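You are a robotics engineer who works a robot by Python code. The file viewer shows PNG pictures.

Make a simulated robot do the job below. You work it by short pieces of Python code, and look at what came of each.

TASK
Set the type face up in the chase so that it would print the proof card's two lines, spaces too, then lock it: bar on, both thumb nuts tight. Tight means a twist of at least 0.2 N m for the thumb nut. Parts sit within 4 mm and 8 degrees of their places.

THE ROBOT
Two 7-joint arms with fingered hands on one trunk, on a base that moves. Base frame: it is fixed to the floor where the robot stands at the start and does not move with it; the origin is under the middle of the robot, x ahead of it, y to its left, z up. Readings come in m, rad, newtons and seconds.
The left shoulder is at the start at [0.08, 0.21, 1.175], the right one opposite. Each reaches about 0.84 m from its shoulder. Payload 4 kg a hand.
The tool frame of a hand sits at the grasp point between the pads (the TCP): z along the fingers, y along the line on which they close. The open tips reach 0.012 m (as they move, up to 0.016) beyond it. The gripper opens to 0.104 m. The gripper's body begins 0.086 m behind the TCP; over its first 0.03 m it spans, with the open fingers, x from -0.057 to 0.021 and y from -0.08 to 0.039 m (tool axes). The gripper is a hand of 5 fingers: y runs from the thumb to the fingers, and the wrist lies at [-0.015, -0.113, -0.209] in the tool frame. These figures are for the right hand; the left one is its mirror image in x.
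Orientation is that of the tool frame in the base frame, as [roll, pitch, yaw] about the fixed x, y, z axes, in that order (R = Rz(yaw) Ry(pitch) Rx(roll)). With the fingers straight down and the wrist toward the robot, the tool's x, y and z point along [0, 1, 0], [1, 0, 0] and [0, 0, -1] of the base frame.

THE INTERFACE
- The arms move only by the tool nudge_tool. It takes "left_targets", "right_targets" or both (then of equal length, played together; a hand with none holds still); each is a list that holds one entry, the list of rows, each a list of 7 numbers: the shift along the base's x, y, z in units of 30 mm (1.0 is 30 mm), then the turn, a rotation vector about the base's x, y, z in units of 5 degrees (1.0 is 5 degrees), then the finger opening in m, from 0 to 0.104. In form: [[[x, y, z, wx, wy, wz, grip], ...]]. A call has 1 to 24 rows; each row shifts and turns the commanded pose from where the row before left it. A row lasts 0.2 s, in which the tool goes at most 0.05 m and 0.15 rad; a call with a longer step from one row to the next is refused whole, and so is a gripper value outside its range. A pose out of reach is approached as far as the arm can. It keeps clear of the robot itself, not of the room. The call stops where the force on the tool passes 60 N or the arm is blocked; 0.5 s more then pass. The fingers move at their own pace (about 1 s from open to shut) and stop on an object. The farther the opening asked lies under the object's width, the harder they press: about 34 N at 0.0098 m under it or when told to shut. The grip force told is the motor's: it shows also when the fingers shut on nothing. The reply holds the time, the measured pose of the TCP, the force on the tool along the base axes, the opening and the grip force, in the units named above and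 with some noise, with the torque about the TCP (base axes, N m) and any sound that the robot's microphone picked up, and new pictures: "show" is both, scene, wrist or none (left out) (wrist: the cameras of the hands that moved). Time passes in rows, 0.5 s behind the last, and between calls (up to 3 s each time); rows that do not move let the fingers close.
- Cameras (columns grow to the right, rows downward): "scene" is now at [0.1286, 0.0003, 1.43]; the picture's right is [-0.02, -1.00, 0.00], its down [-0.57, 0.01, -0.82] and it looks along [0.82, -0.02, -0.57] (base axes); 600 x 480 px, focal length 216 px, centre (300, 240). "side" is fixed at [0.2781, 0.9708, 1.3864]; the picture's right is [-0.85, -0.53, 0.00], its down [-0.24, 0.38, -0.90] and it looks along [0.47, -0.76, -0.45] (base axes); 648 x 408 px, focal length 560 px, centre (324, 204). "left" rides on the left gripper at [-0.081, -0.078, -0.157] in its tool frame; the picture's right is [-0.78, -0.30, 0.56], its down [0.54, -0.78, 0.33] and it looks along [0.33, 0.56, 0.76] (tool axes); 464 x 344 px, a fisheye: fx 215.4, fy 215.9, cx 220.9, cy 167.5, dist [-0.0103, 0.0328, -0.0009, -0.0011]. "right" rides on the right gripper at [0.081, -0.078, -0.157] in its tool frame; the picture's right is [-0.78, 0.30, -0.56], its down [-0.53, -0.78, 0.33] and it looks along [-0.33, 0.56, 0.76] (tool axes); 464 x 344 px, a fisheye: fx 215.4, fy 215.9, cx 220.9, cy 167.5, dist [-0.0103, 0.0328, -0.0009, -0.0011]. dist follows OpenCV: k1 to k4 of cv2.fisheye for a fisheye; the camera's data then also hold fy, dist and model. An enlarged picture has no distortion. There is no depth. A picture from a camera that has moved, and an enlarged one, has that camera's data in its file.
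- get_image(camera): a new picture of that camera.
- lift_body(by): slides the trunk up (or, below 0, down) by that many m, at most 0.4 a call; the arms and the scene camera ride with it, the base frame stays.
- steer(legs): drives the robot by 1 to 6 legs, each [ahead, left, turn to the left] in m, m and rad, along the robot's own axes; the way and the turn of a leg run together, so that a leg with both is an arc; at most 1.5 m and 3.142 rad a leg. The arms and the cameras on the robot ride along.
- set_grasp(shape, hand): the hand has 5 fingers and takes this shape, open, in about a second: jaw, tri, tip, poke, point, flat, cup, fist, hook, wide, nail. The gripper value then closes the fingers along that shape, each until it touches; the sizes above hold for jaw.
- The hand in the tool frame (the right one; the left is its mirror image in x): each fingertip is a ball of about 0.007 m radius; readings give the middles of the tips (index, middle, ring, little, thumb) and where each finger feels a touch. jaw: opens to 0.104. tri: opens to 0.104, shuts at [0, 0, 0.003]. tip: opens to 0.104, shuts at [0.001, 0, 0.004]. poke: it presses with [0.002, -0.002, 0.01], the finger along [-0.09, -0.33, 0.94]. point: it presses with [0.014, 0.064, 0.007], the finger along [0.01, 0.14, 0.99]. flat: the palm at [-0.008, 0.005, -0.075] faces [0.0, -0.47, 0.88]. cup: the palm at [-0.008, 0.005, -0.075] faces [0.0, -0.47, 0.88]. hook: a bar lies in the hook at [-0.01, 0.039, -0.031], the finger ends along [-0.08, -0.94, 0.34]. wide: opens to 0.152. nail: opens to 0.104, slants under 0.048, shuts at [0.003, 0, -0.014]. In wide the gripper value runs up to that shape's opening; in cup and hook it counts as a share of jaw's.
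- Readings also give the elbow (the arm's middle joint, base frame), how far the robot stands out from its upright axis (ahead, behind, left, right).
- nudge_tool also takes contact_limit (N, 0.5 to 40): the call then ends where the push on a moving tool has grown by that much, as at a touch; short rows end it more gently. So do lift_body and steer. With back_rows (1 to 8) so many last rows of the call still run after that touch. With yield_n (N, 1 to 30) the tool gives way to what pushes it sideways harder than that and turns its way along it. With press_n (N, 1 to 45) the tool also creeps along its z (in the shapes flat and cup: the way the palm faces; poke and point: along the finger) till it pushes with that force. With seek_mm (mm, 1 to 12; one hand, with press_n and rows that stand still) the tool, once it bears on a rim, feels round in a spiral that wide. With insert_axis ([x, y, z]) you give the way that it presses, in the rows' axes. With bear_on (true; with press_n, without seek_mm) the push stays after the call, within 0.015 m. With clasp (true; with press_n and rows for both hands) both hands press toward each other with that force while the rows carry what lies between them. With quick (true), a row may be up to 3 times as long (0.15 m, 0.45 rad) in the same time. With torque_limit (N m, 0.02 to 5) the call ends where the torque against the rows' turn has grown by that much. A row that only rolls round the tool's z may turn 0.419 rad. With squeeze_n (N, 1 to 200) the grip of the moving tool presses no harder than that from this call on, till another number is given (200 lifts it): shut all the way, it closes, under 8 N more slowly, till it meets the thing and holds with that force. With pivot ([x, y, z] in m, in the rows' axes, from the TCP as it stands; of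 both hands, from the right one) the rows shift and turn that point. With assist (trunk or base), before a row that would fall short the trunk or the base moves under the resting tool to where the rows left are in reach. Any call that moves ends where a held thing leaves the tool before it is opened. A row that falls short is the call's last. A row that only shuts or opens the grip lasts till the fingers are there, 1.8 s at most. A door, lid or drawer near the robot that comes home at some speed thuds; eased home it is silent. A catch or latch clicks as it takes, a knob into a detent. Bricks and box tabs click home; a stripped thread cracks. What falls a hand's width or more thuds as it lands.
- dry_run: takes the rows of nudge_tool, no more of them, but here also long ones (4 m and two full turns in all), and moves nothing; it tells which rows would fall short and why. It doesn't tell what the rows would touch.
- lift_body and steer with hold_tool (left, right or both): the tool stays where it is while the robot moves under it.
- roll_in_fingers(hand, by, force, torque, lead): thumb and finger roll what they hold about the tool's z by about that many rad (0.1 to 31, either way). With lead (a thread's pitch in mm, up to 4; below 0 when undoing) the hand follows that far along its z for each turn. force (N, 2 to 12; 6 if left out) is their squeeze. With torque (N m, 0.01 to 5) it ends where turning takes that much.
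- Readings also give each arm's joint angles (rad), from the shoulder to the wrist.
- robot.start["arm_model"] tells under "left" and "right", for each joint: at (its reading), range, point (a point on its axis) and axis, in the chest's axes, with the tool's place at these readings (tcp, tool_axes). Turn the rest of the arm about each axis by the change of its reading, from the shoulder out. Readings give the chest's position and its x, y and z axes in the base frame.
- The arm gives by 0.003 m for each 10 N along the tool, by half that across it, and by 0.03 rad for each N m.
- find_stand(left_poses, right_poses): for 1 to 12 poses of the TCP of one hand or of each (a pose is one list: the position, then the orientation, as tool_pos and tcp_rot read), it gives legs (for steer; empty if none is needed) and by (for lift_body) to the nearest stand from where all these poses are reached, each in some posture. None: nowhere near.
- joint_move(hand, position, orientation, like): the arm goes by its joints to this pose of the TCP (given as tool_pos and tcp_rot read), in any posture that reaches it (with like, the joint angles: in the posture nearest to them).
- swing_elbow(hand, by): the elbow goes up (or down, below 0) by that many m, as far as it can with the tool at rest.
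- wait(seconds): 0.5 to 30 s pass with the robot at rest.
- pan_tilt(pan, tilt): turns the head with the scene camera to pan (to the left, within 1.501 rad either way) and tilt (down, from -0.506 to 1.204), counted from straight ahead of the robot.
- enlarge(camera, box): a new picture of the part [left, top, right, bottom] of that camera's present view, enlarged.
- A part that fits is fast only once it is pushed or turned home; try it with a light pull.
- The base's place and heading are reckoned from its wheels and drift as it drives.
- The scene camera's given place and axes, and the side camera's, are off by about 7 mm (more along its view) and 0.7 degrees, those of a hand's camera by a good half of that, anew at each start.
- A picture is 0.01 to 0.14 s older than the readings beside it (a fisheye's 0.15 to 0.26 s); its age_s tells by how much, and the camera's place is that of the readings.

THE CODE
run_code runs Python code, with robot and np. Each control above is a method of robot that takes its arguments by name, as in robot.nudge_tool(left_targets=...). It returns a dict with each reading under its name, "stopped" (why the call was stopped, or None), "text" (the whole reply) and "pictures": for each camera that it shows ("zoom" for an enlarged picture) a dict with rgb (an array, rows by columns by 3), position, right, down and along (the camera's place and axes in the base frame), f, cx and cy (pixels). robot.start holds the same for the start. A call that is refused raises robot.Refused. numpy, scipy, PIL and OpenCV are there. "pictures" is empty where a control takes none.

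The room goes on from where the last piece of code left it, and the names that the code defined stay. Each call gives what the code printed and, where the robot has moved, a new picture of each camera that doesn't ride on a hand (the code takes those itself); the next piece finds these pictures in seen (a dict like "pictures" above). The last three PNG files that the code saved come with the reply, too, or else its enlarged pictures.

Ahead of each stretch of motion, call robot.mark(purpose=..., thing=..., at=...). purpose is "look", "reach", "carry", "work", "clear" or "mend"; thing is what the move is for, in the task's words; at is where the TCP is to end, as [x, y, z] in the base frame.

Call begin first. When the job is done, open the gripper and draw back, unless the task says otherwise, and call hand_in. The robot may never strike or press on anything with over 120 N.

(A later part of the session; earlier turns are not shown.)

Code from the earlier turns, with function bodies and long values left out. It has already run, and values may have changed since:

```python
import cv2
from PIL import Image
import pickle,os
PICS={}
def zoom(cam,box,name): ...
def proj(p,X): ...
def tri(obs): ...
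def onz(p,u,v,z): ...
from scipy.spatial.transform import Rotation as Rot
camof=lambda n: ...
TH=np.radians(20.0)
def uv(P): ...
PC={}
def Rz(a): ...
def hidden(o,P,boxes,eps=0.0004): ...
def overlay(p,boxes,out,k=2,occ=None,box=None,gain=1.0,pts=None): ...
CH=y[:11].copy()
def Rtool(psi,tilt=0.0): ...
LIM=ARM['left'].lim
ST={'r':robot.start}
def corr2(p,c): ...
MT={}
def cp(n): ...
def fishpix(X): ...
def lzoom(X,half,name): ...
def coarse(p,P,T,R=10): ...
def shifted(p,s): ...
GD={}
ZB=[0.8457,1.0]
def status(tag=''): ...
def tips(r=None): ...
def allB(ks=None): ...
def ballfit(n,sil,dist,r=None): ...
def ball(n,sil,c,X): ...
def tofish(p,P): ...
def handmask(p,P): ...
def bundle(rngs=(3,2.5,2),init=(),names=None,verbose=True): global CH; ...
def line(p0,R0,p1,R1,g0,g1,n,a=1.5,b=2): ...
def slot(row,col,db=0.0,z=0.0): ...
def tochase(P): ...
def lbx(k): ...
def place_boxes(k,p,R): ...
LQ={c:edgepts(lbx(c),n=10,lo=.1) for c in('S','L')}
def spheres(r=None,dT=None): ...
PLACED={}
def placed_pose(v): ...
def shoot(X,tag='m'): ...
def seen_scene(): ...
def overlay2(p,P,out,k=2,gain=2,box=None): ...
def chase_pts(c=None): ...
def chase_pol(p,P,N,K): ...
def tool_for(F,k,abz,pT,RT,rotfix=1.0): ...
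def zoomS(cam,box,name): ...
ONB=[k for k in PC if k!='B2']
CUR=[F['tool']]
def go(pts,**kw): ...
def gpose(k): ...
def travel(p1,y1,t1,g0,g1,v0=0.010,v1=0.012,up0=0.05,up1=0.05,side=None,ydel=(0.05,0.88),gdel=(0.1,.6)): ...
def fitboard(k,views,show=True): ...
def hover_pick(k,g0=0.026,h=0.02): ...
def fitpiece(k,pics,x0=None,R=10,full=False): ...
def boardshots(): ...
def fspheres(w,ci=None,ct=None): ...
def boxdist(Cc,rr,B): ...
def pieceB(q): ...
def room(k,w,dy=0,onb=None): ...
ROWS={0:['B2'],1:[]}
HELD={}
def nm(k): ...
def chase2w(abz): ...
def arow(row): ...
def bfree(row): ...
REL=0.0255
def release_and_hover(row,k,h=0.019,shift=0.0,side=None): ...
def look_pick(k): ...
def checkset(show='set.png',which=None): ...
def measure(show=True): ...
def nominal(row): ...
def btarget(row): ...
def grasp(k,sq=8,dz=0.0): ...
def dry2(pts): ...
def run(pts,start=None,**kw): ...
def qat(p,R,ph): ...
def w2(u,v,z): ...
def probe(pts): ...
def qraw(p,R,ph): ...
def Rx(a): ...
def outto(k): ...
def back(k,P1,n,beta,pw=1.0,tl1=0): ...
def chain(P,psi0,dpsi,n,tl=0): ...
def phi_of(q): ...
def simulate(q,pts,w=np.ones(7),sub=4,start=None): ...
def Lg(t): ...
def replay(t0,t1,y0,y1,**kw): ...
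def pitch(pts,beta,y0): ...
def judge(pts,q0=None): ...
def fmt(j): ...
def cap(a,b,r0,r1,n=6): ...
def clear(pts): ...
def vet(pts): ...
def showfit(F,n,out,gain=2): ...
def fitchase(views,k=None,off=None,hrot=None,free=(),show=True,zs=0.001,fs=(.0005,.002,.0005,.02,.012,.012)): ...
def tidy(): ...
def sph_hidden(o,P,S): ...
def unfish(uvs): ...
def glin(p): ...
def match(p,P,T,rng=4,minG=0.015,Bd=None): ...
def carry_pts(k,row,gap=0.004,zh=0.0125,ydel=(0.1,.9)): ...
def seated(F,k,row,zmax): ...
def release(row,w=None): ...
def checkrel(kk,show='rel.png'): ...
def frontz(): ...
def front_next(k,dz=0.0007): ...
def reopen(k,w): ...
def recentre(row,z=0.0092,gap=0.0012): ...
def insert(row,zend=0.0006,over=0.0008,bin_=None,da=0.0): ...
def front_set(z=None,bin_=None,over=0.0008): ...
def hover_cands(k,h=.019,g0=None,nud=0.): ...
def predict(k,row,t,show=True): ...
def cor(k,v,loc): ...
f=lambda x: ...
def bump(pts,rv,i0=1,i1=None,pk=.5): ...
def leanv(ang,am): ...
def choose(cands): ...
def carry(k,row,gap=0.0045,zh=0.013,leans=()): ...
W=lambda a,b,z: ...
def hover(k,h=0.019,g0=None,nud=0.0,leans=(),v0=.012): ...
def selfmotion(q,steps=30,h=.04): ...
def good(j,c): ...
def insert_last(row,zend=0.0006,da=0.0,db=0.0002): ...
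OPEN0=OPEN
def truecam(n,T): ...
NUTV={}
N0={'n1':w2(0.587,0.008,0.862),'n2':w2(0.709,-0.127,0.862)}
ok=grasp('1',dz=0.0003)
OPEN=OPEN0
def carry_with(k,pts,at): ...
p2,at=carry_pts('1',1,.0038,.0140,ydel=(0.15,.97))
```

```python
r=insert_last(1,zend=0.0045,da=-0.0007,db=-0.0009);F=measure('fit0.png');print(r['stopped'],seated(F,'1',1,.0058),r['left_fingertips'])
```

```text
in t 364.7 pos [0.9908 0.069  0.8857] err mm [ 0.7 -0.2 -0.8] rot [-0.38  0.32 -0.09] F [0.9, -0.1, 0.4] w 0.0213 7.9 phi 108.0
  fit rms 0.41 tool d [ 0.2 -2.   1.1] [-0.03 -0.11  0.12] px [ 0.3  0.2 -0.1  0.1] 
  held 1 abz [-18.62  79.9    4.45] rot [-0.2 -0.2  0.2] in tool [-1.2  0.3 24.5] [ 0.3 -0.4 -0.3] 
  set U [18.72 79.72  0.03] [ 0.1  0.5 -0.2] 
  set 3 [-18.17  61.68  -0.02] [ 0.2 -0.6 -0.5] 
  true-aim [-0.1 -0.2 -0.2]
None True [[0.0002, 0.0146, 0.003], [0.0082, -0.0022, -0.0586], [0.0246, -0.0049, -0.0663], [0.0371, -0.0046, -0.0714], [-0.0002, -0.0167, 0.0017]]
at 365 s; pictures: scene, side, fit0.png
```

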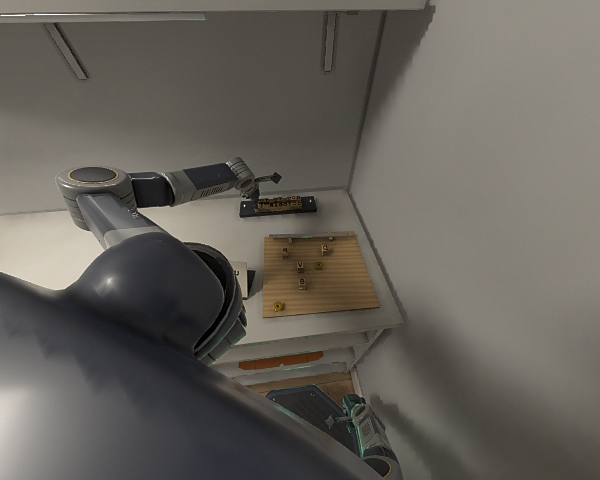

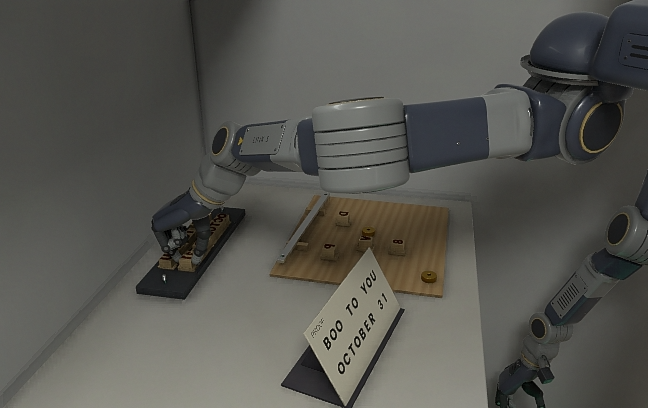

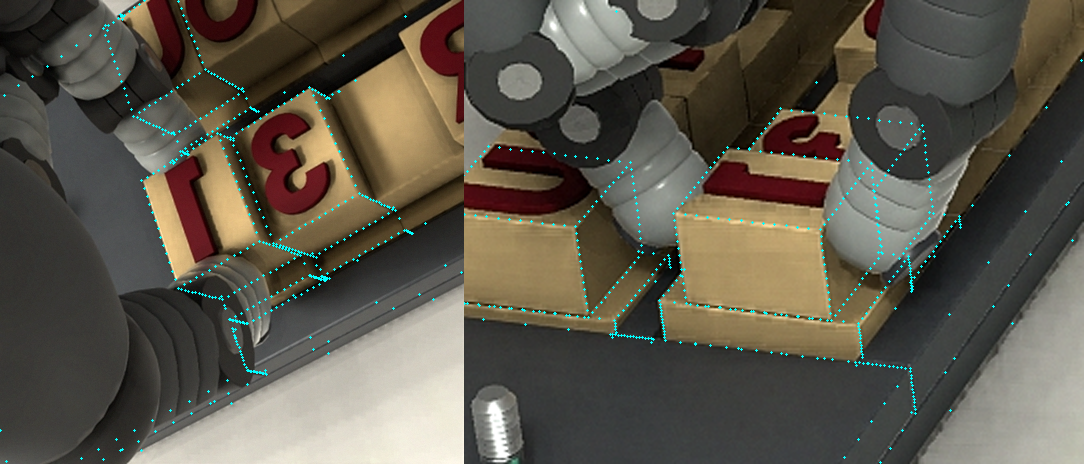

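```python
T0=ST['aim'][:2];CUR[0]=T0;p1=T0[0]+Rz(CH[2])@np.array([-0.0007,0,0])
PLACED['1']=np.array([arow(1),0.0798,0,0,0,0]);ROWS[1].append('1');HELD['k']=None
robot.mark(purpose='clear',thing=nm('1'),at=(T0[0]+[0,0,.02]).tolist())
G1=0.0270
r=go([(T0[0],T0[1],G1)][:0]+[((T0[0]+p1)/2,T0[1],G1),(p1,T0[1],G1),(p1,T0[1],G1),(p1,T0[1],G1)]);print(r['left_gripper_width'],np.array(r['left_fingertips'])[[0,4]].tolist(),r.get('left_touch'),r['left_wrist_force'])
print(checkrel('1'))
```

```text
0.0286 [[-0.0001, 0.0205, 0.0044], [-0.0002, -0.0207, 0.0019]] [[-0.0021, 0.027, 0.0056], None, None, None, None] [0.0, 0.2, 0.6]
  fit rms 0.36 tool d [ 0.4 -2.   0.8] [-0.09 -0.04  0.14] px [0.2 0.  0.1 0.2] 
  set 1 [-18.42  80.41  -0.  ] [ 0.6 -0.3 -0.2] 
True
at 366 s; pictures: scene, side, rel.png
```

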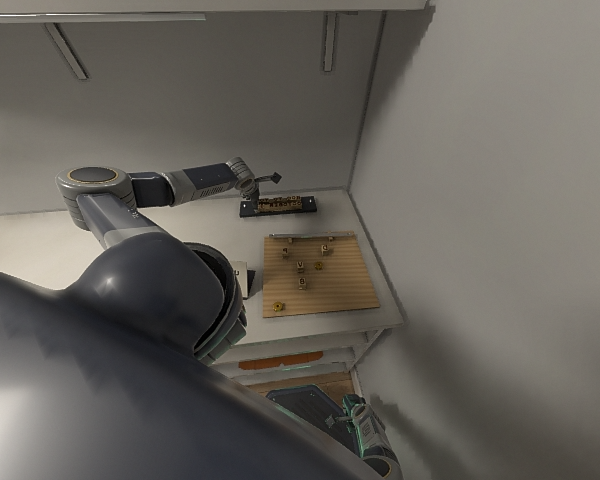

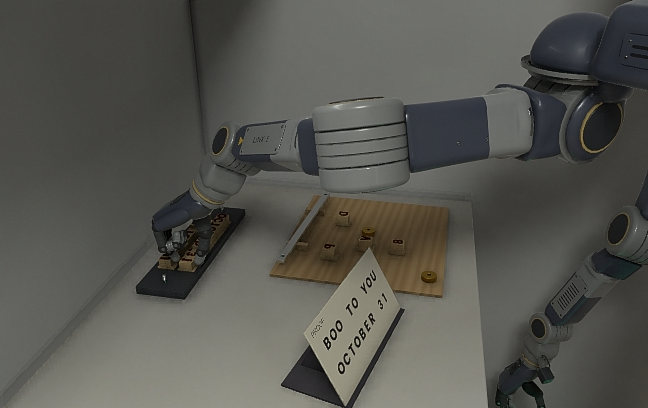

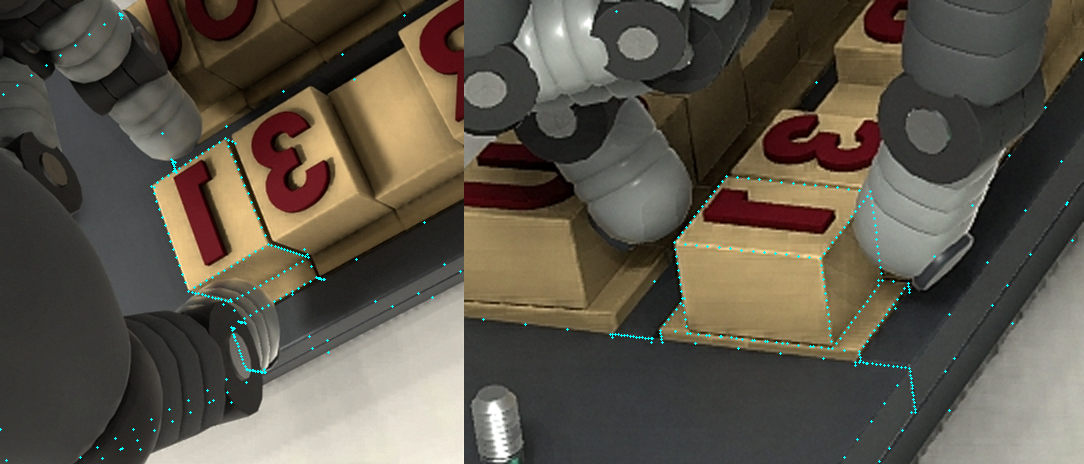

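```python
a=zoom('side',[262,182,350,272],'sd_bar');b=zoom('scene',[262,205,362,285],'sc_bar')
g=lambda im,k=1.6:np.clip(im*k,0,255).astype(np.uint8)
print(a['rgb'].shape,b['rgb'].shape)
Image.fromarray(g(a['rgb'])).resize((a['rgb'].shape[1]*2,a['rgb'].shape[0]*2),Image.LANCZOS).save('v.png')
Image.fromarray(g(b['rgb'],1.3)).resize((b['rgb'].shape[1]*2,b['rgb'].shape[0]*2),Image.LANCZOS).save('v2.png');os.remove('sd_bar.png');os.remove('sc_bar.png')
```

```text
(408, 648, 3) (480, 600, 3)
at 366 s; pictures: v.png, v2.png
```

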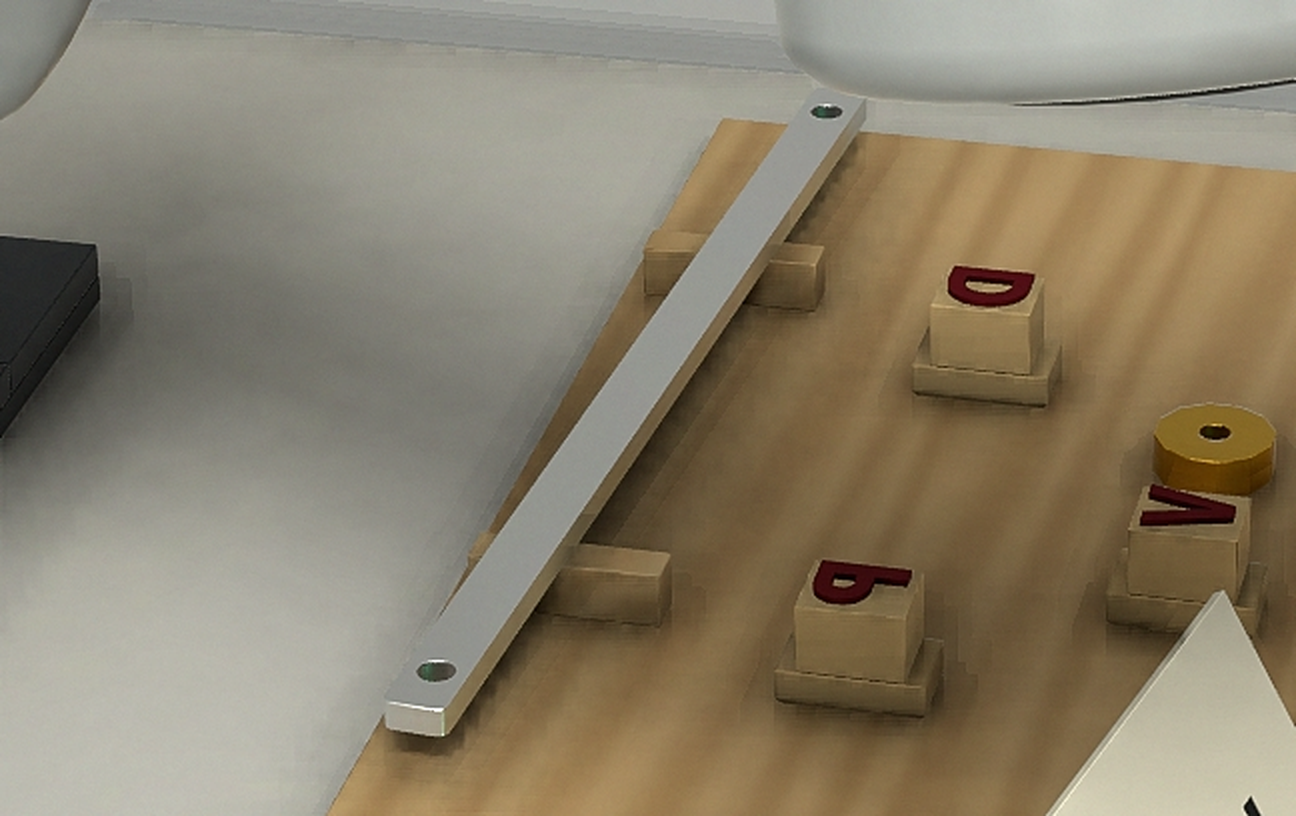

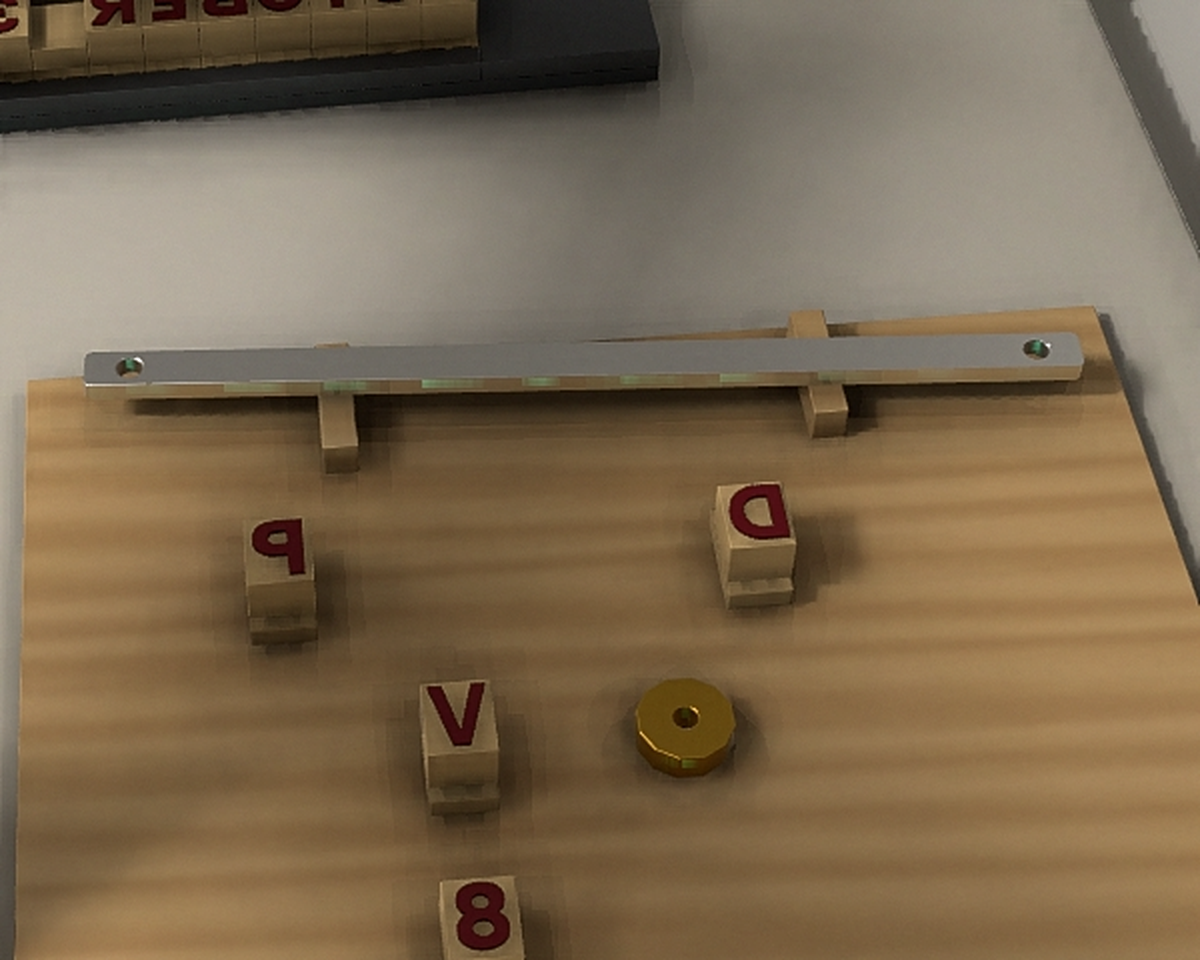

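```python
def scam(n,sh=None):
    p=corr2(PICS[n],MT[camof(n)]+GD['side' if n[:2]=='sd' else 's3'])
    return p if sh is None else shifted(p,np.array(sh))
sd=scam('sd_bar');sc=scam('sc_bar')
def T2(a,b):
    X,res=tri([(sd,a[0]/2,a[1]/2),(sc,b[0]/2,b[1]/2)]);return X,res
pts={'hL':((436,670),(130,367)),'hR':((826,110),(1036,349)),'LF_top':((445,708),(86,386)),'LB_top':((386,703),(87,353)),'LF_bot':((445,737),(87,400)),'nut2':((1215,432),(686,717)),'blkL':((663,572),(322,449)),'P':((918,622),(247,580))}
for n,(a,b) in pts.items():
    X,res=T2(a,b);print(n,np.round(X,4),np.round(uv(X),4),res)
print(ZB,GD,MT.keys())
```

```text
hL [0.7846 0.2991 0.8736] [0.8395 0.0127 0.8736] [0. 0.]
hR [0.8531 0.0487 0.8738] [ 0.8183 -0.246   0.8738] [0.1 0.1]
LF_top [0.7751 0.309  0.8733] [0.8341 0.0253 0.8733] [0.1 0.1]
LB_top [0.7866 0.3128 0.8732] [0.8461 0.0249 0.8732] [0.4 0.4]
LF_bot [0.7751 0.3094 0.8671] [0.8342 0.0257 0.8671] [0.1 0.1]
nut2 [0.7099 0.1234 0.8644] [ 0.7093 -0.1268  0.8644] [0.1 0.1]
blkL [0.7724 0.2389 0.8685] [ 0.8076 -0.0397  0.8685] [0.3 0.3]
P [0.7128 0.2423 0.8792] [ 0.7527 -0.0162  0.8792] [1.8 1.8]
[np.float64(0.8553294802436822), np.float64(0.9951353661258353)] {'l0': array([-0.00103919, -0.00074046,  0.00009451, -0.00314848, -0.00239447, -0.00228709]), 'l1': array([-0.00124735,  0.00044455, -0.00134319, -0.00186634, -0.0042433 , -0.00285603]), 'l2': array([ 0.00258333, -0.00148986,  0.00124596,  0.00015334, -0.00177655,  0.00108815]), 'l3': array([ 0.00004063, -0.00014573, -0.00030708,  0.0004217 ,  0.00111293, -0.0007176 ]), 'r0': array([-0.00028689, -0.00079895, -0.00051449, -0.00028689, -0.00127901, -0.00482697]), 's0': array([ 0.0000316 , -0.00053648,  0.00089611, -0.00002785, -0.00377388, -0.00277124]), 's1': array([ 0.00070802, -0.00016425,  0.00178302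,  0.00065615, -0.00413021, -0.00359882]), 's3': array([-0.00003865,  0.00001649, -0.00008794, -0.00002942,  0.00020634,  0.00020126]), 'side': array([ 0.0000056 , -0.00000273,  0.00000777,  0.00002117, -0.00004859,  0.00003435]), 'l4': array([-0.00008036,  0.00018117,  0.00029239, -0.00032802, -0.00103428,  0.00086406])} dict_keys(['scene', 'side', 'left', 'right'])
at 366 s; pictures: none, as the robot has not moved
```

```python
def sshot(cam,X,name,w=None):
    if cam=='side':
        u,v=proj(cp('sd0'),X);zoom('side',[int(u-54),int(v-34),int(u+54),int(v+34)],name)
    else:
        u,v=proj(corr2(seen_scene(),MT['scene']),X);zoom('scene',[int(u-50),int(v-40),int(u+50),int(v+40)],name)
    os.remove(name+'.png');return name
def crop(p,X,half=40,k=6,gain=1.6,pts=None):
    u,v=proj(p,X);x0,y0=int(u-half),int(v-half);im=np.clip(np.asarray(p['rgb'])*float(gain),0,255).astype(np.uint8)
    im=np.pad(im,((200,200),(200,200),(0,0)))[y0+200:y0+200+2*half,x0+200:x0+200+2*half];im=cv2.resize(im,None,fx=k,fy=k,interpolation=cv2.INTER_CUBIC)
    if pts is not None:
        for a,b in (proj(p,np.array(pts))-[x0,y0])*k:
            if abs(a)<5000 and abs(b)<5000:cv2.circle(im,(int(round(a)),int(round(b))),1,(255,0,0),-1)
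    return im
def ring(c,r,n=24,R=np.eye(3)):
    t=np.linspace(0,2*np.pi,n,endpoint=False);return np.array(c)+np.c_[r*np.cos(t),r*np.sin(t),0*t]@R.T
STUD={'L':np.array([0,.130,.0244]),'R':np.array([0,-.130,.0244])}
def studpts(s):
    a,b,z=STUD[s];return np.vstack([ring(chase2w([a,b,z]),.0018,12),ring(chase2w([a,b,z-.0014]),.003,20),ring(chase2w([a,b,CH[9]]),.003,20)])
ims=[]
for s in 'LR':
    X=chase2w(STUD[s]-[0,0,.008]);sshot('side',X,'sd_st'+s);sshot('scene',X,'sc_st'+s)
    ims.append(np.hstack([crop(scam('sd_st'+s,(.5,-.3)),X,pts=studpts(s)),crop(scam('sc_st'+s,(0,.15)),X,half=30,k=8,gain=1.3,pts=studpts(s))]))
Image.fromarray(np.vstack(ims)).save('v.png')
X=chase2w(STUD['R']-[0,0,.008]);print(fishpix(X));lzoom(X,22,'l_stR')
```

```text
[[403.47233887  73.91559653]]
at 366 s; pictures: v.png, l_stR.png
```

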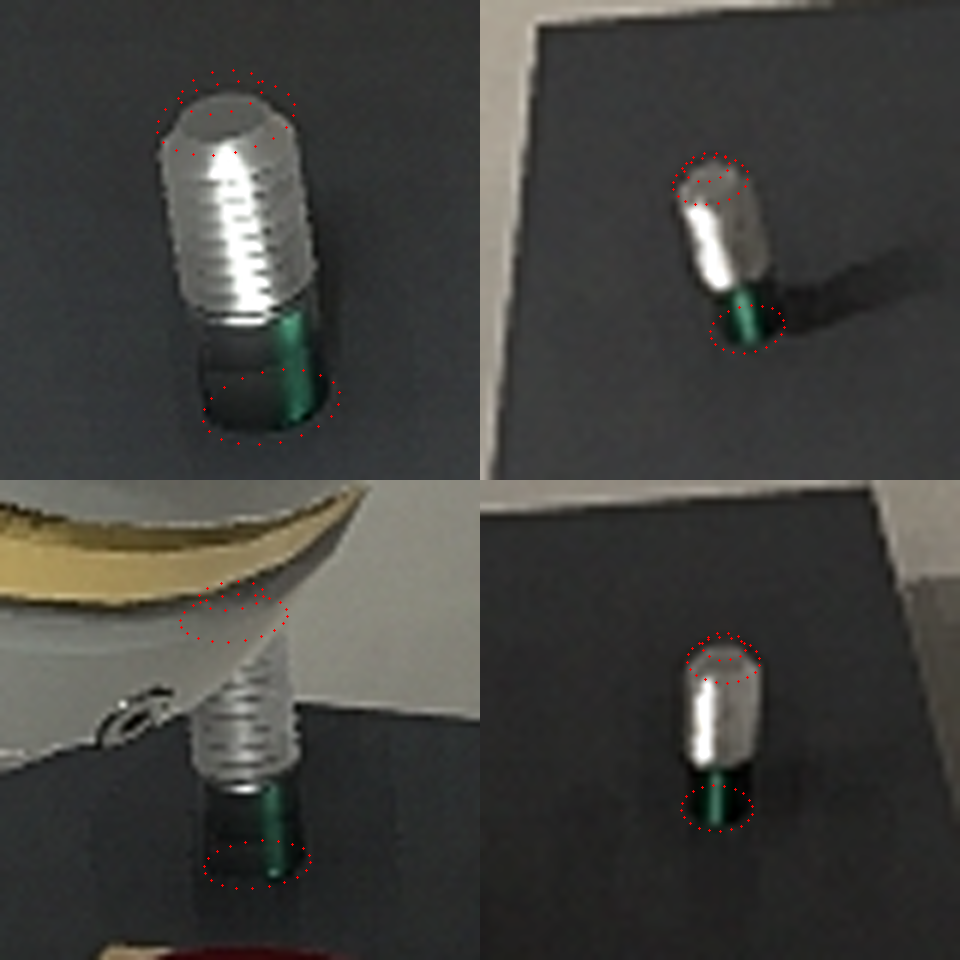

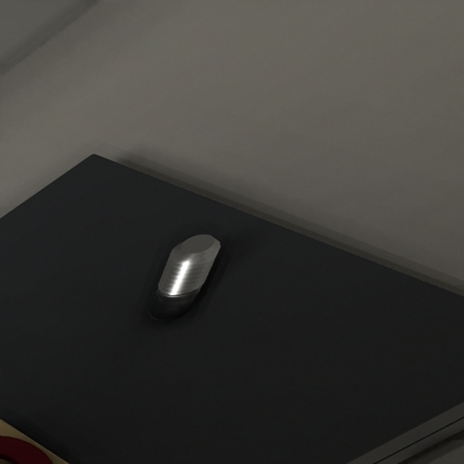

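```python
def uncrop(p,X,x,y,half,k):
    u,v=proj(p,X);return int(u-half)+(x+.5)/k,int(v-half)+(y+.5)/k
XL=chase2w(STUD['L']-[0,0,.008]);XR=chase2w(STUD['R']-[0,0,.008])
a=scam('sd_stL',(.5,-.3));b=scam('sc_stL',(0,.15));c=scam('sc_stR',(0,.15))
X,res=tri([(a,*uncrop(a,XL,222,119,40,6)),(b,*uncrop(b,XL,232,172,30,8))]);print('L',np.round(tochase(X)*1000,2),res)
X,res=tri([(a,*uncrop(a,XL,265,398,40,6)),(b,*uncrop(b,XL,266,322,30,8))]);print('L base',np.round(tochase(X)*1000,2),res)
vs=shoot(CUR[0][0]-[0,0,.012]);F=fitchase(vs,None,free=['U'],show=False,fs=(.001,.002,.003,.03,.06,.1))
for n in vs:os.remove(n+'.png')
h=truecam('l_stR',F['tool'])
X,res=tri([(h,202.5,243.5),(c,*uncrop(c,XR,243,171,30,8))]);print('R',np.round(tochase(X)*1000,2),res)
print(np.round(tochase(onz(c,*uncrop(c,XR,243,171,30,8),CH[3]-CH[9]+.0234))*1000,2),np.round(tochase(onz(h,202.5,243.5,CH[3]-CH[9]+.0234))*1000,2))
```

```text
L [  0.43 129.84  23.05] [0.3 0.3]
L base [  0.23 130.     7.88] [0. 0.]
  fit rms 0.37 tool d [ 0.4 -2.   0.7] [-0.11 -0.    0.1 ] px [0.1 0.1 0.1 0.2] 
  set U [18.42 79.75  0.71] [0.7 0.3 2.2] 
R [  -1.02 -129.74   24.51] [0.2 0.2]
[   0.59 -130.1    23.4 ] [  -0.52 -130.42   23.4 ]
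at 366 s; pictures: 1231_zoom.png, 1232_zoom.png, 1234_zoom.png
```

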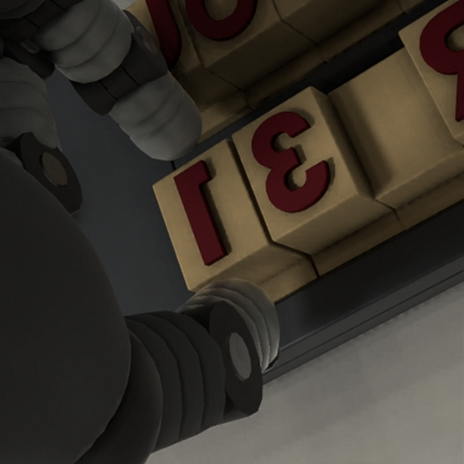

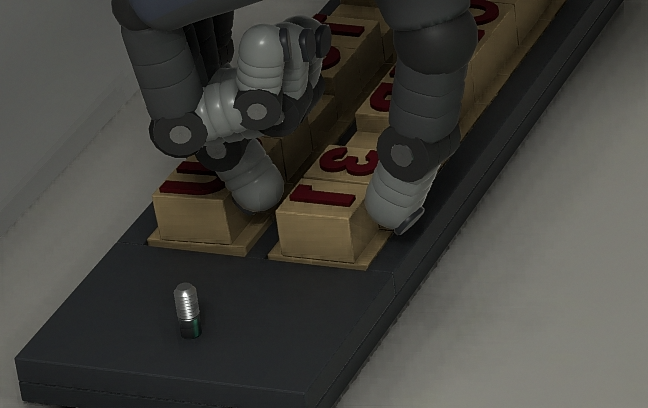

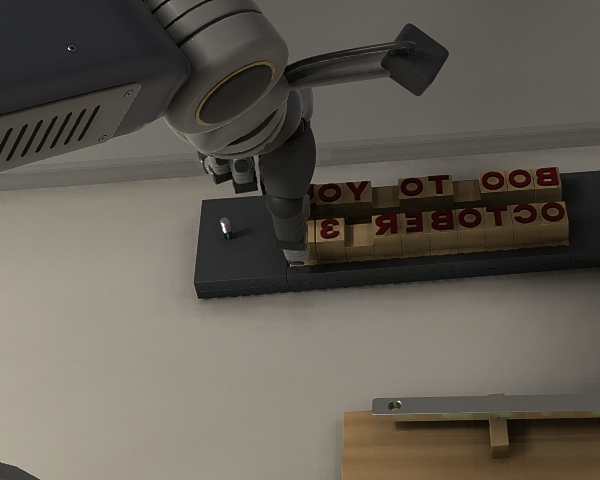

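```python
STUD={'L':np.array([.0003,.1299,.0233]),'R':np.array([.0001,-.130,.0233])}
BAR=dict(w=.006,l=.1424,t=.006,hr=.004,hb=.130)   # origin: middle of the top face; x across, y along, z up
def barpts(B=None):
    B=B or BAR;w,l,t=B['w'],B['l'],B['t'];P=[];T=[];K=[]
    ys=np.linspace(-l+.004,l-.004,56);xs=np.linspace(-w+.0022,w-.0022,4)
    for sx in(-1,1):
        for z in(0,-t):P+=[(sx*w,y,z) for y in ys];T+=[(0,1,0)]*len(ys);K+=[0 if z==0 else 1]*len(ys)
        for z in(0,-t):P+=[(x,sx*l,z) for x in xs];T+=[(1,0,0)]*len(xs);K+=[2]*len(xs)
        a=np.linspace(0,2*np.pi,20,endpoint=False);P+=[(B['hr']*np.cos(q),sx*B['hb']+B['hr']*np.sin(q),0) for q in a];T+=[(-np.sin(q),np.cos(q),0) for q in a];K+=[3]*20
    return np.array(P),np.array(T,float),np.array(K)
def barbox(t,R):return [(t+R@[0,0,-BAR['t']/2],R,np.array([BAR['w'],BAR['l'],BAR['t']/2]))]
def fitbar(pics,t0,R0,occ=(),size=False,rngs=(3,3,2.2,2),sig=(.003,.003,.003,.05,.03,.03),S=None,dr=None):
    x=np.zeros(6+(4 if size else 0));B0=dict(BAR);sg=np.r_[sig,[.001]*(len(x)-6)]
    def mod(x):
        B=dict(B0)
        if size:
            for i,k in enumerate(('w','l','t','hr')):B[k]+=x[6+i]
        P,T,K=barpts(B);R=R0@Rot.from_rotvec(x[3:6]).as_matrix()[:, :];t=t0+R0@x[:3];return t+P@R.T,T@R.T,K,t,R,B
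    for it,rng in enumerate(rngs):
        P,T,K,t,R,B=mod(x);bx=[(t+R@[0,0,-B['t']/2],R,np.array([B['w'],B['l'],B['t']/2]))];M=[]
        for p,hand,wt in pics:
            H_,W_=p['rgb'].shape[:2];q=proj(p,P);i=np.where((q[:,0]>4)&(q[:,1]>4)&(q[:,0]<W_-4)&(q[:,1]<H_-4)&((P-p['position'])@p['along']>0))[0]
            i=i[~hidden(p['position'],P[i],bx+list(occ),.0002)]
            if S is not None:i=i[~sph_hidden(p['position'],P[i],S)]
            if hand and len(i):i=i[handmask(p,P[i])]
            if len(i)<6:continue
            mmpx=np.median((P[i]-p['position'])@p['along'])/p['f']*1000
            q,nn,ok,w=match(p,P[i],T[i],rng*max(.6,.3/mmpx)**.7,0.02);M.append((p,i[ok],q[ok],nn[ok],wt*w[ok]*min(1,mmpx/.25)*np.where(K[i][ok]==1,.6,1)))
        def f(x):
            P=mod(x)[0];return np.concatenate([((proj(p,P[i])-q)*nn).sum(1)*w for p,i,q,nn,w in M])
        r0=f(x);J=np.stack([(f(x+1e-5*e)-r0)/1e-5 for e in np.eye(len(x))],1);dx=np.zeros(len(x))
        for _ in range(8):
            rr=r0+J@dx;w=(1/(1+(rr/.7)**2) if _ else np.ones(len(rr)))
            dx=-np.linalg.solve(J.T@(J*w[:,None])+np.diag(1/sg**2),J.T@(w*r0)+x/sg**2)
        x=x+dx
    P,T,K,t,R,B=mod(x);print('  bar fit rms %.2f'%np.sqrt(np.mean(f(x)**2)),[len(m[1]) for m in M],'d',np.round(x[:3]*1000,2),np.round(np.degrees(x[3:6]),2),{k:round(v*1000,2) for k,v in B.items()} if size else '')
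    return t,R,B
hL,_=T2((436,670),(130,367));hR,_=T2((826,110),(1036,349));d=hL-hR;yb=np.arctan2(-d[0],d[1])
tb,Rb,B=fitbar([(sd,False,1),(sc,False,1)],(hL+hR)/2,Rz(yb),size=True)
print(uv(tb),np.degrees(yb-TH),np.round(np.degrees(Rot.from_matrix(Rz(TH).T@Rb).as_rotvec()),2))
BAR.update(B);P=tb+barpts()[0]@Rb.T
Image.fromarray(np.vstack([np.hstack([crop(p,tb+Rb@[0,s*.128,0],half=40,k=5,pts=P,gain=1.4) for s in(1,0,-1)]) for p in(sd,sc)])).save('v.png')
```

```text
bar fit rms 0.22 [214, 199] d [-0.15  0.1  -0.32] [ 0.03 -0.3   0.05] {'w': np.float64(6.51), 'l': np.float64(142.72), 't': np.float64(6.05), 'hr': np.float64(3.5), 'hb': 130.0}
[ 0.8288 -0.1166  0.8733] -4.6913541600231 [ 0.02 -0.3  -4.64]
at 366 s; pictures: v.png
```

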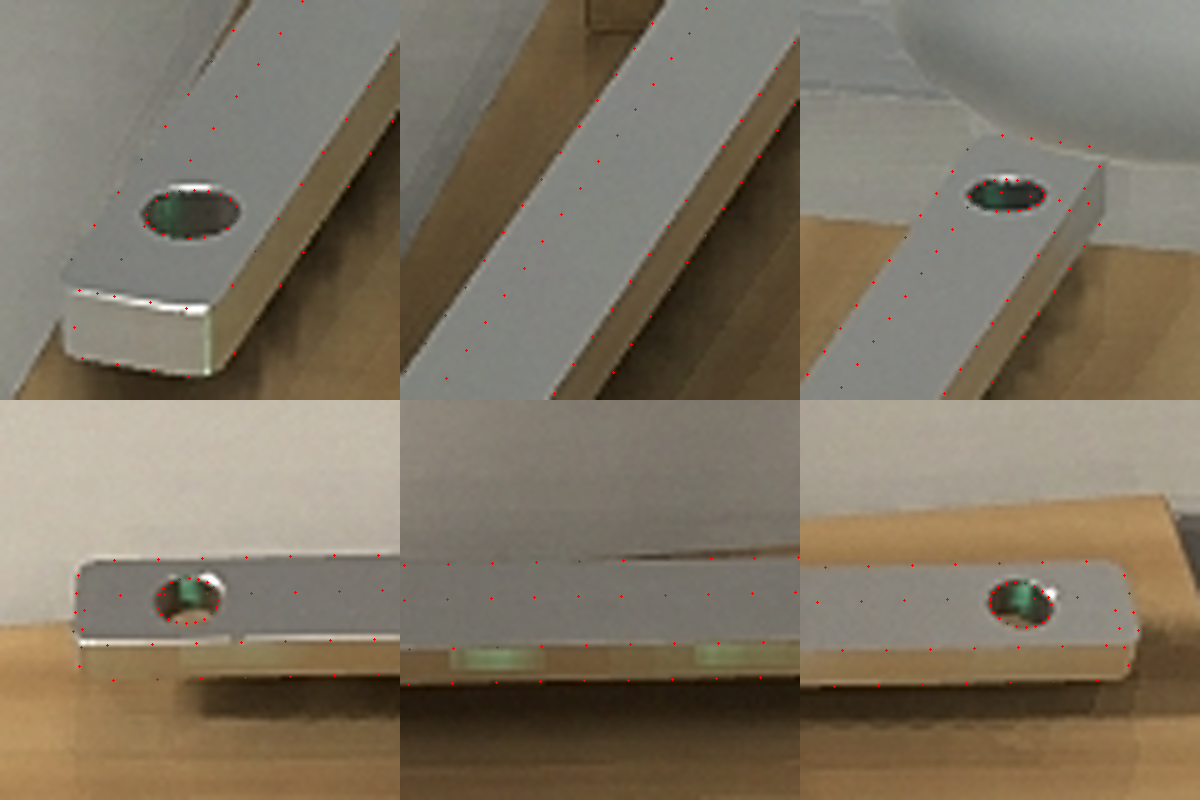

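```python
Rb=Rz(np.arctan2(Rb[1,0],Rb[0,0]));BARP=[tb.copy(),Rb.copy()];ybar=np.arctan2(Rb[1,0],Rb[0,0]);z=np.array([0,0,1.])
def bargrasp():
    t,R=BARP;R1=Rtool(np.arctan2(R[1,0],R[0,0]),0);return t-z*0.0025-R1@np.array([-0.0005,0,0.0033]),R1
p1,R1=bargrasp();p0,R0=CUR[0];A_ax=Rz(CH[2])[:,0];cur=CUR[0]
first=[(p0-A_ax*.0009+z*.0015,R0,G1)];CUR[0]=first[0][:2]
pts=first+travel(p1+z*.028,ybar,0,G1,G1,v0=.011,v1=0,up1=.025)+[(p1+z*(.018+d),R1,G1) for d in(.002,0,0,0)];CUR[0]=cur
ok,d=vet(pts+[(p1,R1,G1)]);print(ok,d,len(pts))
if ok:
    robot.mark(purpose='reach',thing='bar',at=p1.tolist());r=go(pts);status('hover bar')
    tidy();checkset(which=['O5'])
```

```text
True phi 104..106 end 104 q6 0.82 ez 1.19 dq 0.11 mar 0.43 [0.16  0.098 0.058] 15
hover bar t 369.5 pos [ 0.8293 -0.116   0.8921] err mm [ 0.5  0.2 -0. ] rot [-0.23 -0.03  0.12] F [0.2, 0.0, -0.6] w 0.0251 0.1 phi 104.0
at 370 s; pictures: scene, side, set.png
```

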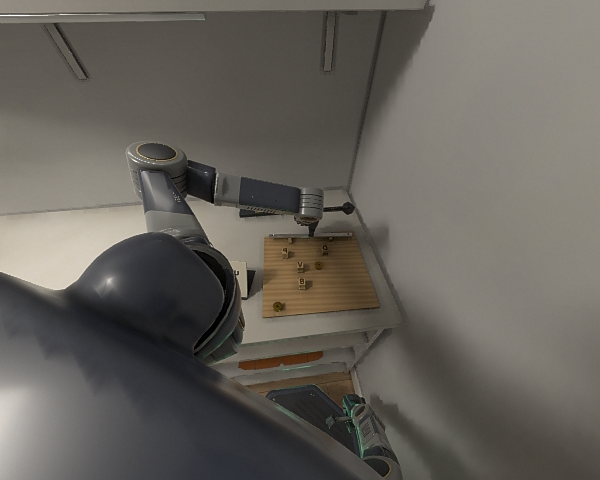

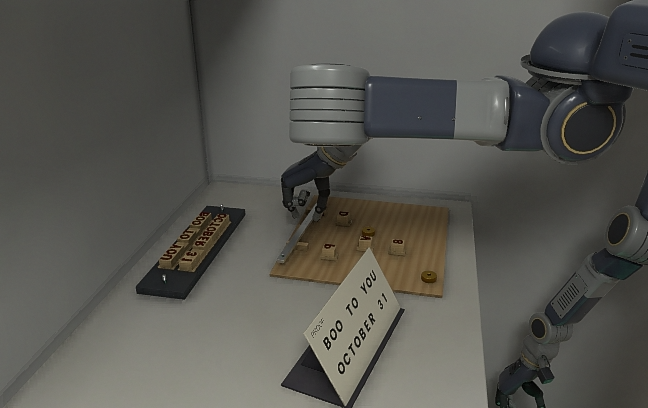

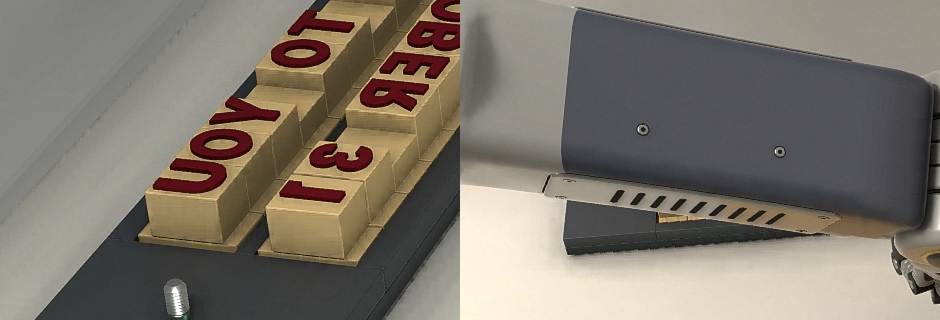

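```python
n1=sshot('side',chase2w([0,-.07,.015]),'sd_r');n2=sshot('side',chase2w([0,.05,.015]),'sd_l')
g=lambda im,k=1.6:np.clip(im*k,0,255).astype(np.uint8)
XR=chase2w(STUD['R']-[0,0,.008])
Image.fromarray(np.vstack([np.hstack([g(PICS[n1]['rgb']),g(PICS[n2]['rgb'])]),np.pad(crop(scam('sd_r',(.5,-.3)),XR,pts=studpts('R'),half=40,k=5),((0,0),(0,896),(0,0)))])).save('v.png')
def toolfit(views,P,T,occ,rngs=(3,3,2.2,2),co=True):
    pT,RT=PICS[views[0]]['tool'];x=np.zeros(6);sig=np.r_[[.0015]*3,[.0025]*3]
    tool=lambda x:(pT+x[:3],Rot.from_rotvec(x[3:6]).as_matrix()@RT)
    for it,rng in enumerate(rngs):
        M=[]
        for n in views:
            p=truecam(n,tool(x));q=proj(p,P);i=np.where((q>3).all(1)&(q<461).all(1)&((P-p['position'])@p['along']>0))[0];i=i[~hidden(p['position'],P[i],occ,.0002)];i=i[~sph_hidden(p['position'],P[i],spheres(dT=tool(x)))];i=i[handmask(p,P[i])]
            if len(i)<8:continue
            if it==0 and co:p=shifted(p,coarse(p,P[i],T[i],12))
            q,nn,ok,w=match(p,P[i],T[i],rng*1.2,0.02);M.append((n,i[ok],q[ok],nn[ok],w[ok]))
        f=lambda x:np.concatenate([((proj(truecam(n,tool(x)),P[i])-q)*nn).sum(1)*w for n,i,q,nn,w in M])
        r0=f(x);J=np.stack([(f(x+1e-5*e)-r0)/1e-5 for e in np.eye(6)],1);dx=np.zeros(6)
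        for _ in range(8):
            rr=r0+J@dx;w=(1/(1+(rr/.7)**2) if _ else np.ones(len(rr)))/1.5**2
            dx=-np.linalg.solve(J.T@(J*w[:,None])+np.diag(1/sig**2),J.T@(w*r0)+x/sig**2)
        x=x+dx
    t,R=tool(x);print('  tool fit rms %.2f'%np.sqrt(np.mean(f(x)**2)),[len(m[1]) for m in M],'d',np.round(x[:3]*1000,1),np.round(np.degrees(x[3:]),2),'true-aim',np.round((t-CUR[0][0])*1000,1),np.round(np.degrees(Rot.from_matrix(R@CUR[0][1].T).as_rotvec()),2))
    return t,R
def piecepts(ks):
    return np.vstack([np.r_[PC[q][:2],ZB[0]]+LQ['L'][0]@Rz(PC[q][2]).T for q in ks]),np.vstack([LQ['L'][1]@Rz(PC[q][2]).T for q in ks]),[b for q in ks for b in place_boxes(q,np.r_[PC[q][:2],ZB[0]],Rz(PC[q][2]))]
tb,Rb=BARP;vs=['l_b1','l_b2','l_b3']
lzoom(tb+Rb@[0,-.115,0],45,vs[0]);lzoom(tb+Rb@[0,-.025,0],50,vs[1]);lzoom(np.r_[PC['D'][:2],ZB[0]+.01],45,vs[2])
P,T,K=barpts();P2,T2_,B2=piecepts(ONB);Pall=np.vstack([tb+P@Rb.T,P2]);Tall=np.vstack([T@Rb.T,T2_])
TT=toolfit(vs,Pall,Tall,barbox(tb,Rb)+B2)
ims=[]
for n in vs:overlay(truecam(n,TT),barbox(tb,Rb)+B2,'t1.png',k=1,gain=1.6,pts=[tb+Rb@[0,-.13,0]]);ims.append(np.array(Image.open('t1.png')));os.remove(n+'.png')
os.remove('t1.png');Image.fromarray(np.hstack(ims)).save('v2.png');print(ST['r']['left_fingertips'])
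```

```text
tool fit rms 0.67 [70, 106, 162] d [ 0.9 -0.4 -0.5] [ 0.15 -0.11  0.16] true-aim [-0.1 -0.4 -0.1] [-0.01 -0.17  0.06]
[[-0.0001, 0.0205, 0.0044], [0.0093, -0.004, -0.0465], [0.0252, -0.007, -0.0567], [0.0365, -0.0079, -0.0622], [-0.0003, -0.0209, 0.0034]]
at 370 s; pictures: v.png, v2.png
```

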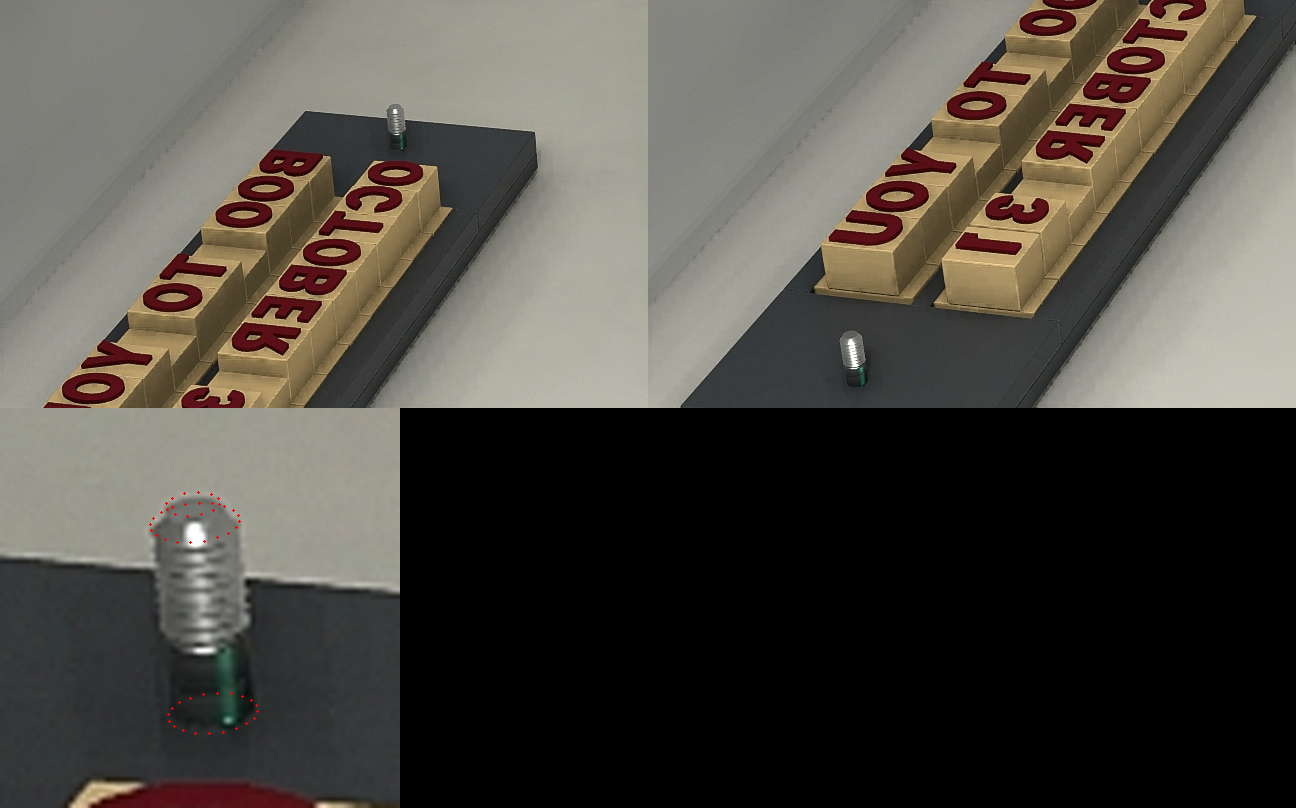

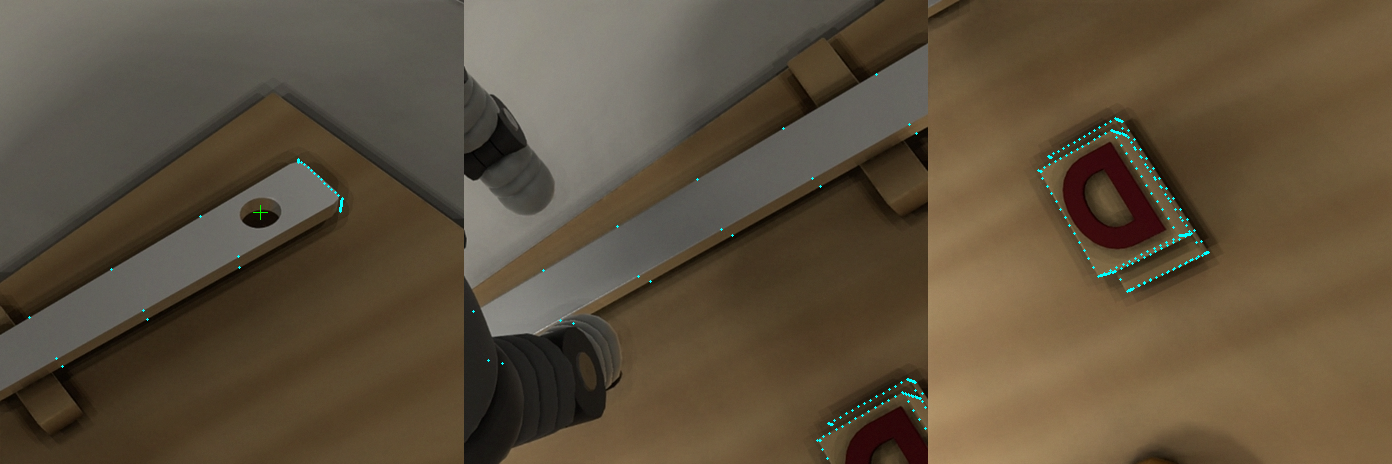

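```python
CUR[0]=TT;p1,R1=bargrasp();p1=p1-R1[:,1]*(-0.0003);h=CUR[0][0][2]-p1[2]
pts=[(p1+z*h*a,R1,G1) for a in(.72,.24,.02)]+[(p1,R1,G1),(p1,R1,0.0)]
robot.mark(purpose='reach',thing='bar',at=p1.tolist());r=go(pts,squeeze_n=12);status('grasp');print(r.get('left_touch'),r['left_fingertips'],r.get('left_wrist_torque'))
n=sshot('side',tb,'sd_g');lzoom(tb,36,'l_g');os.remove('l_g.png')
Image.fromarray(np.hstack([crop(scam('sd_g'),tb,half=116,k=2),g(PICS['l_g']['rgb'])])).save('v.png')
```

```text
grasp t 371.9 pos [ 0.8291 -0.1144  0.8749] err mm [-0.6  1.6  0.8] rot [-0.36  0.65 -0.05] F [0.0, -0.3, 0.1] w 0.0096 11.1 phi 104.0
[[-0.0014, 0.0068, 0.0042], None, None, None, [0.0, -0.0062, 0.0027]] [[-0.0012, 0.0112, 0.0043], [0.0085, -0.003, -0.0524], [0.0246, -0.0074, -0.0602], [0.0358, -0.0074, -0.0657], [-0.0004, -0.0103, 0.0039]] None
at 372 s; pictures: scene, side, v.png
```

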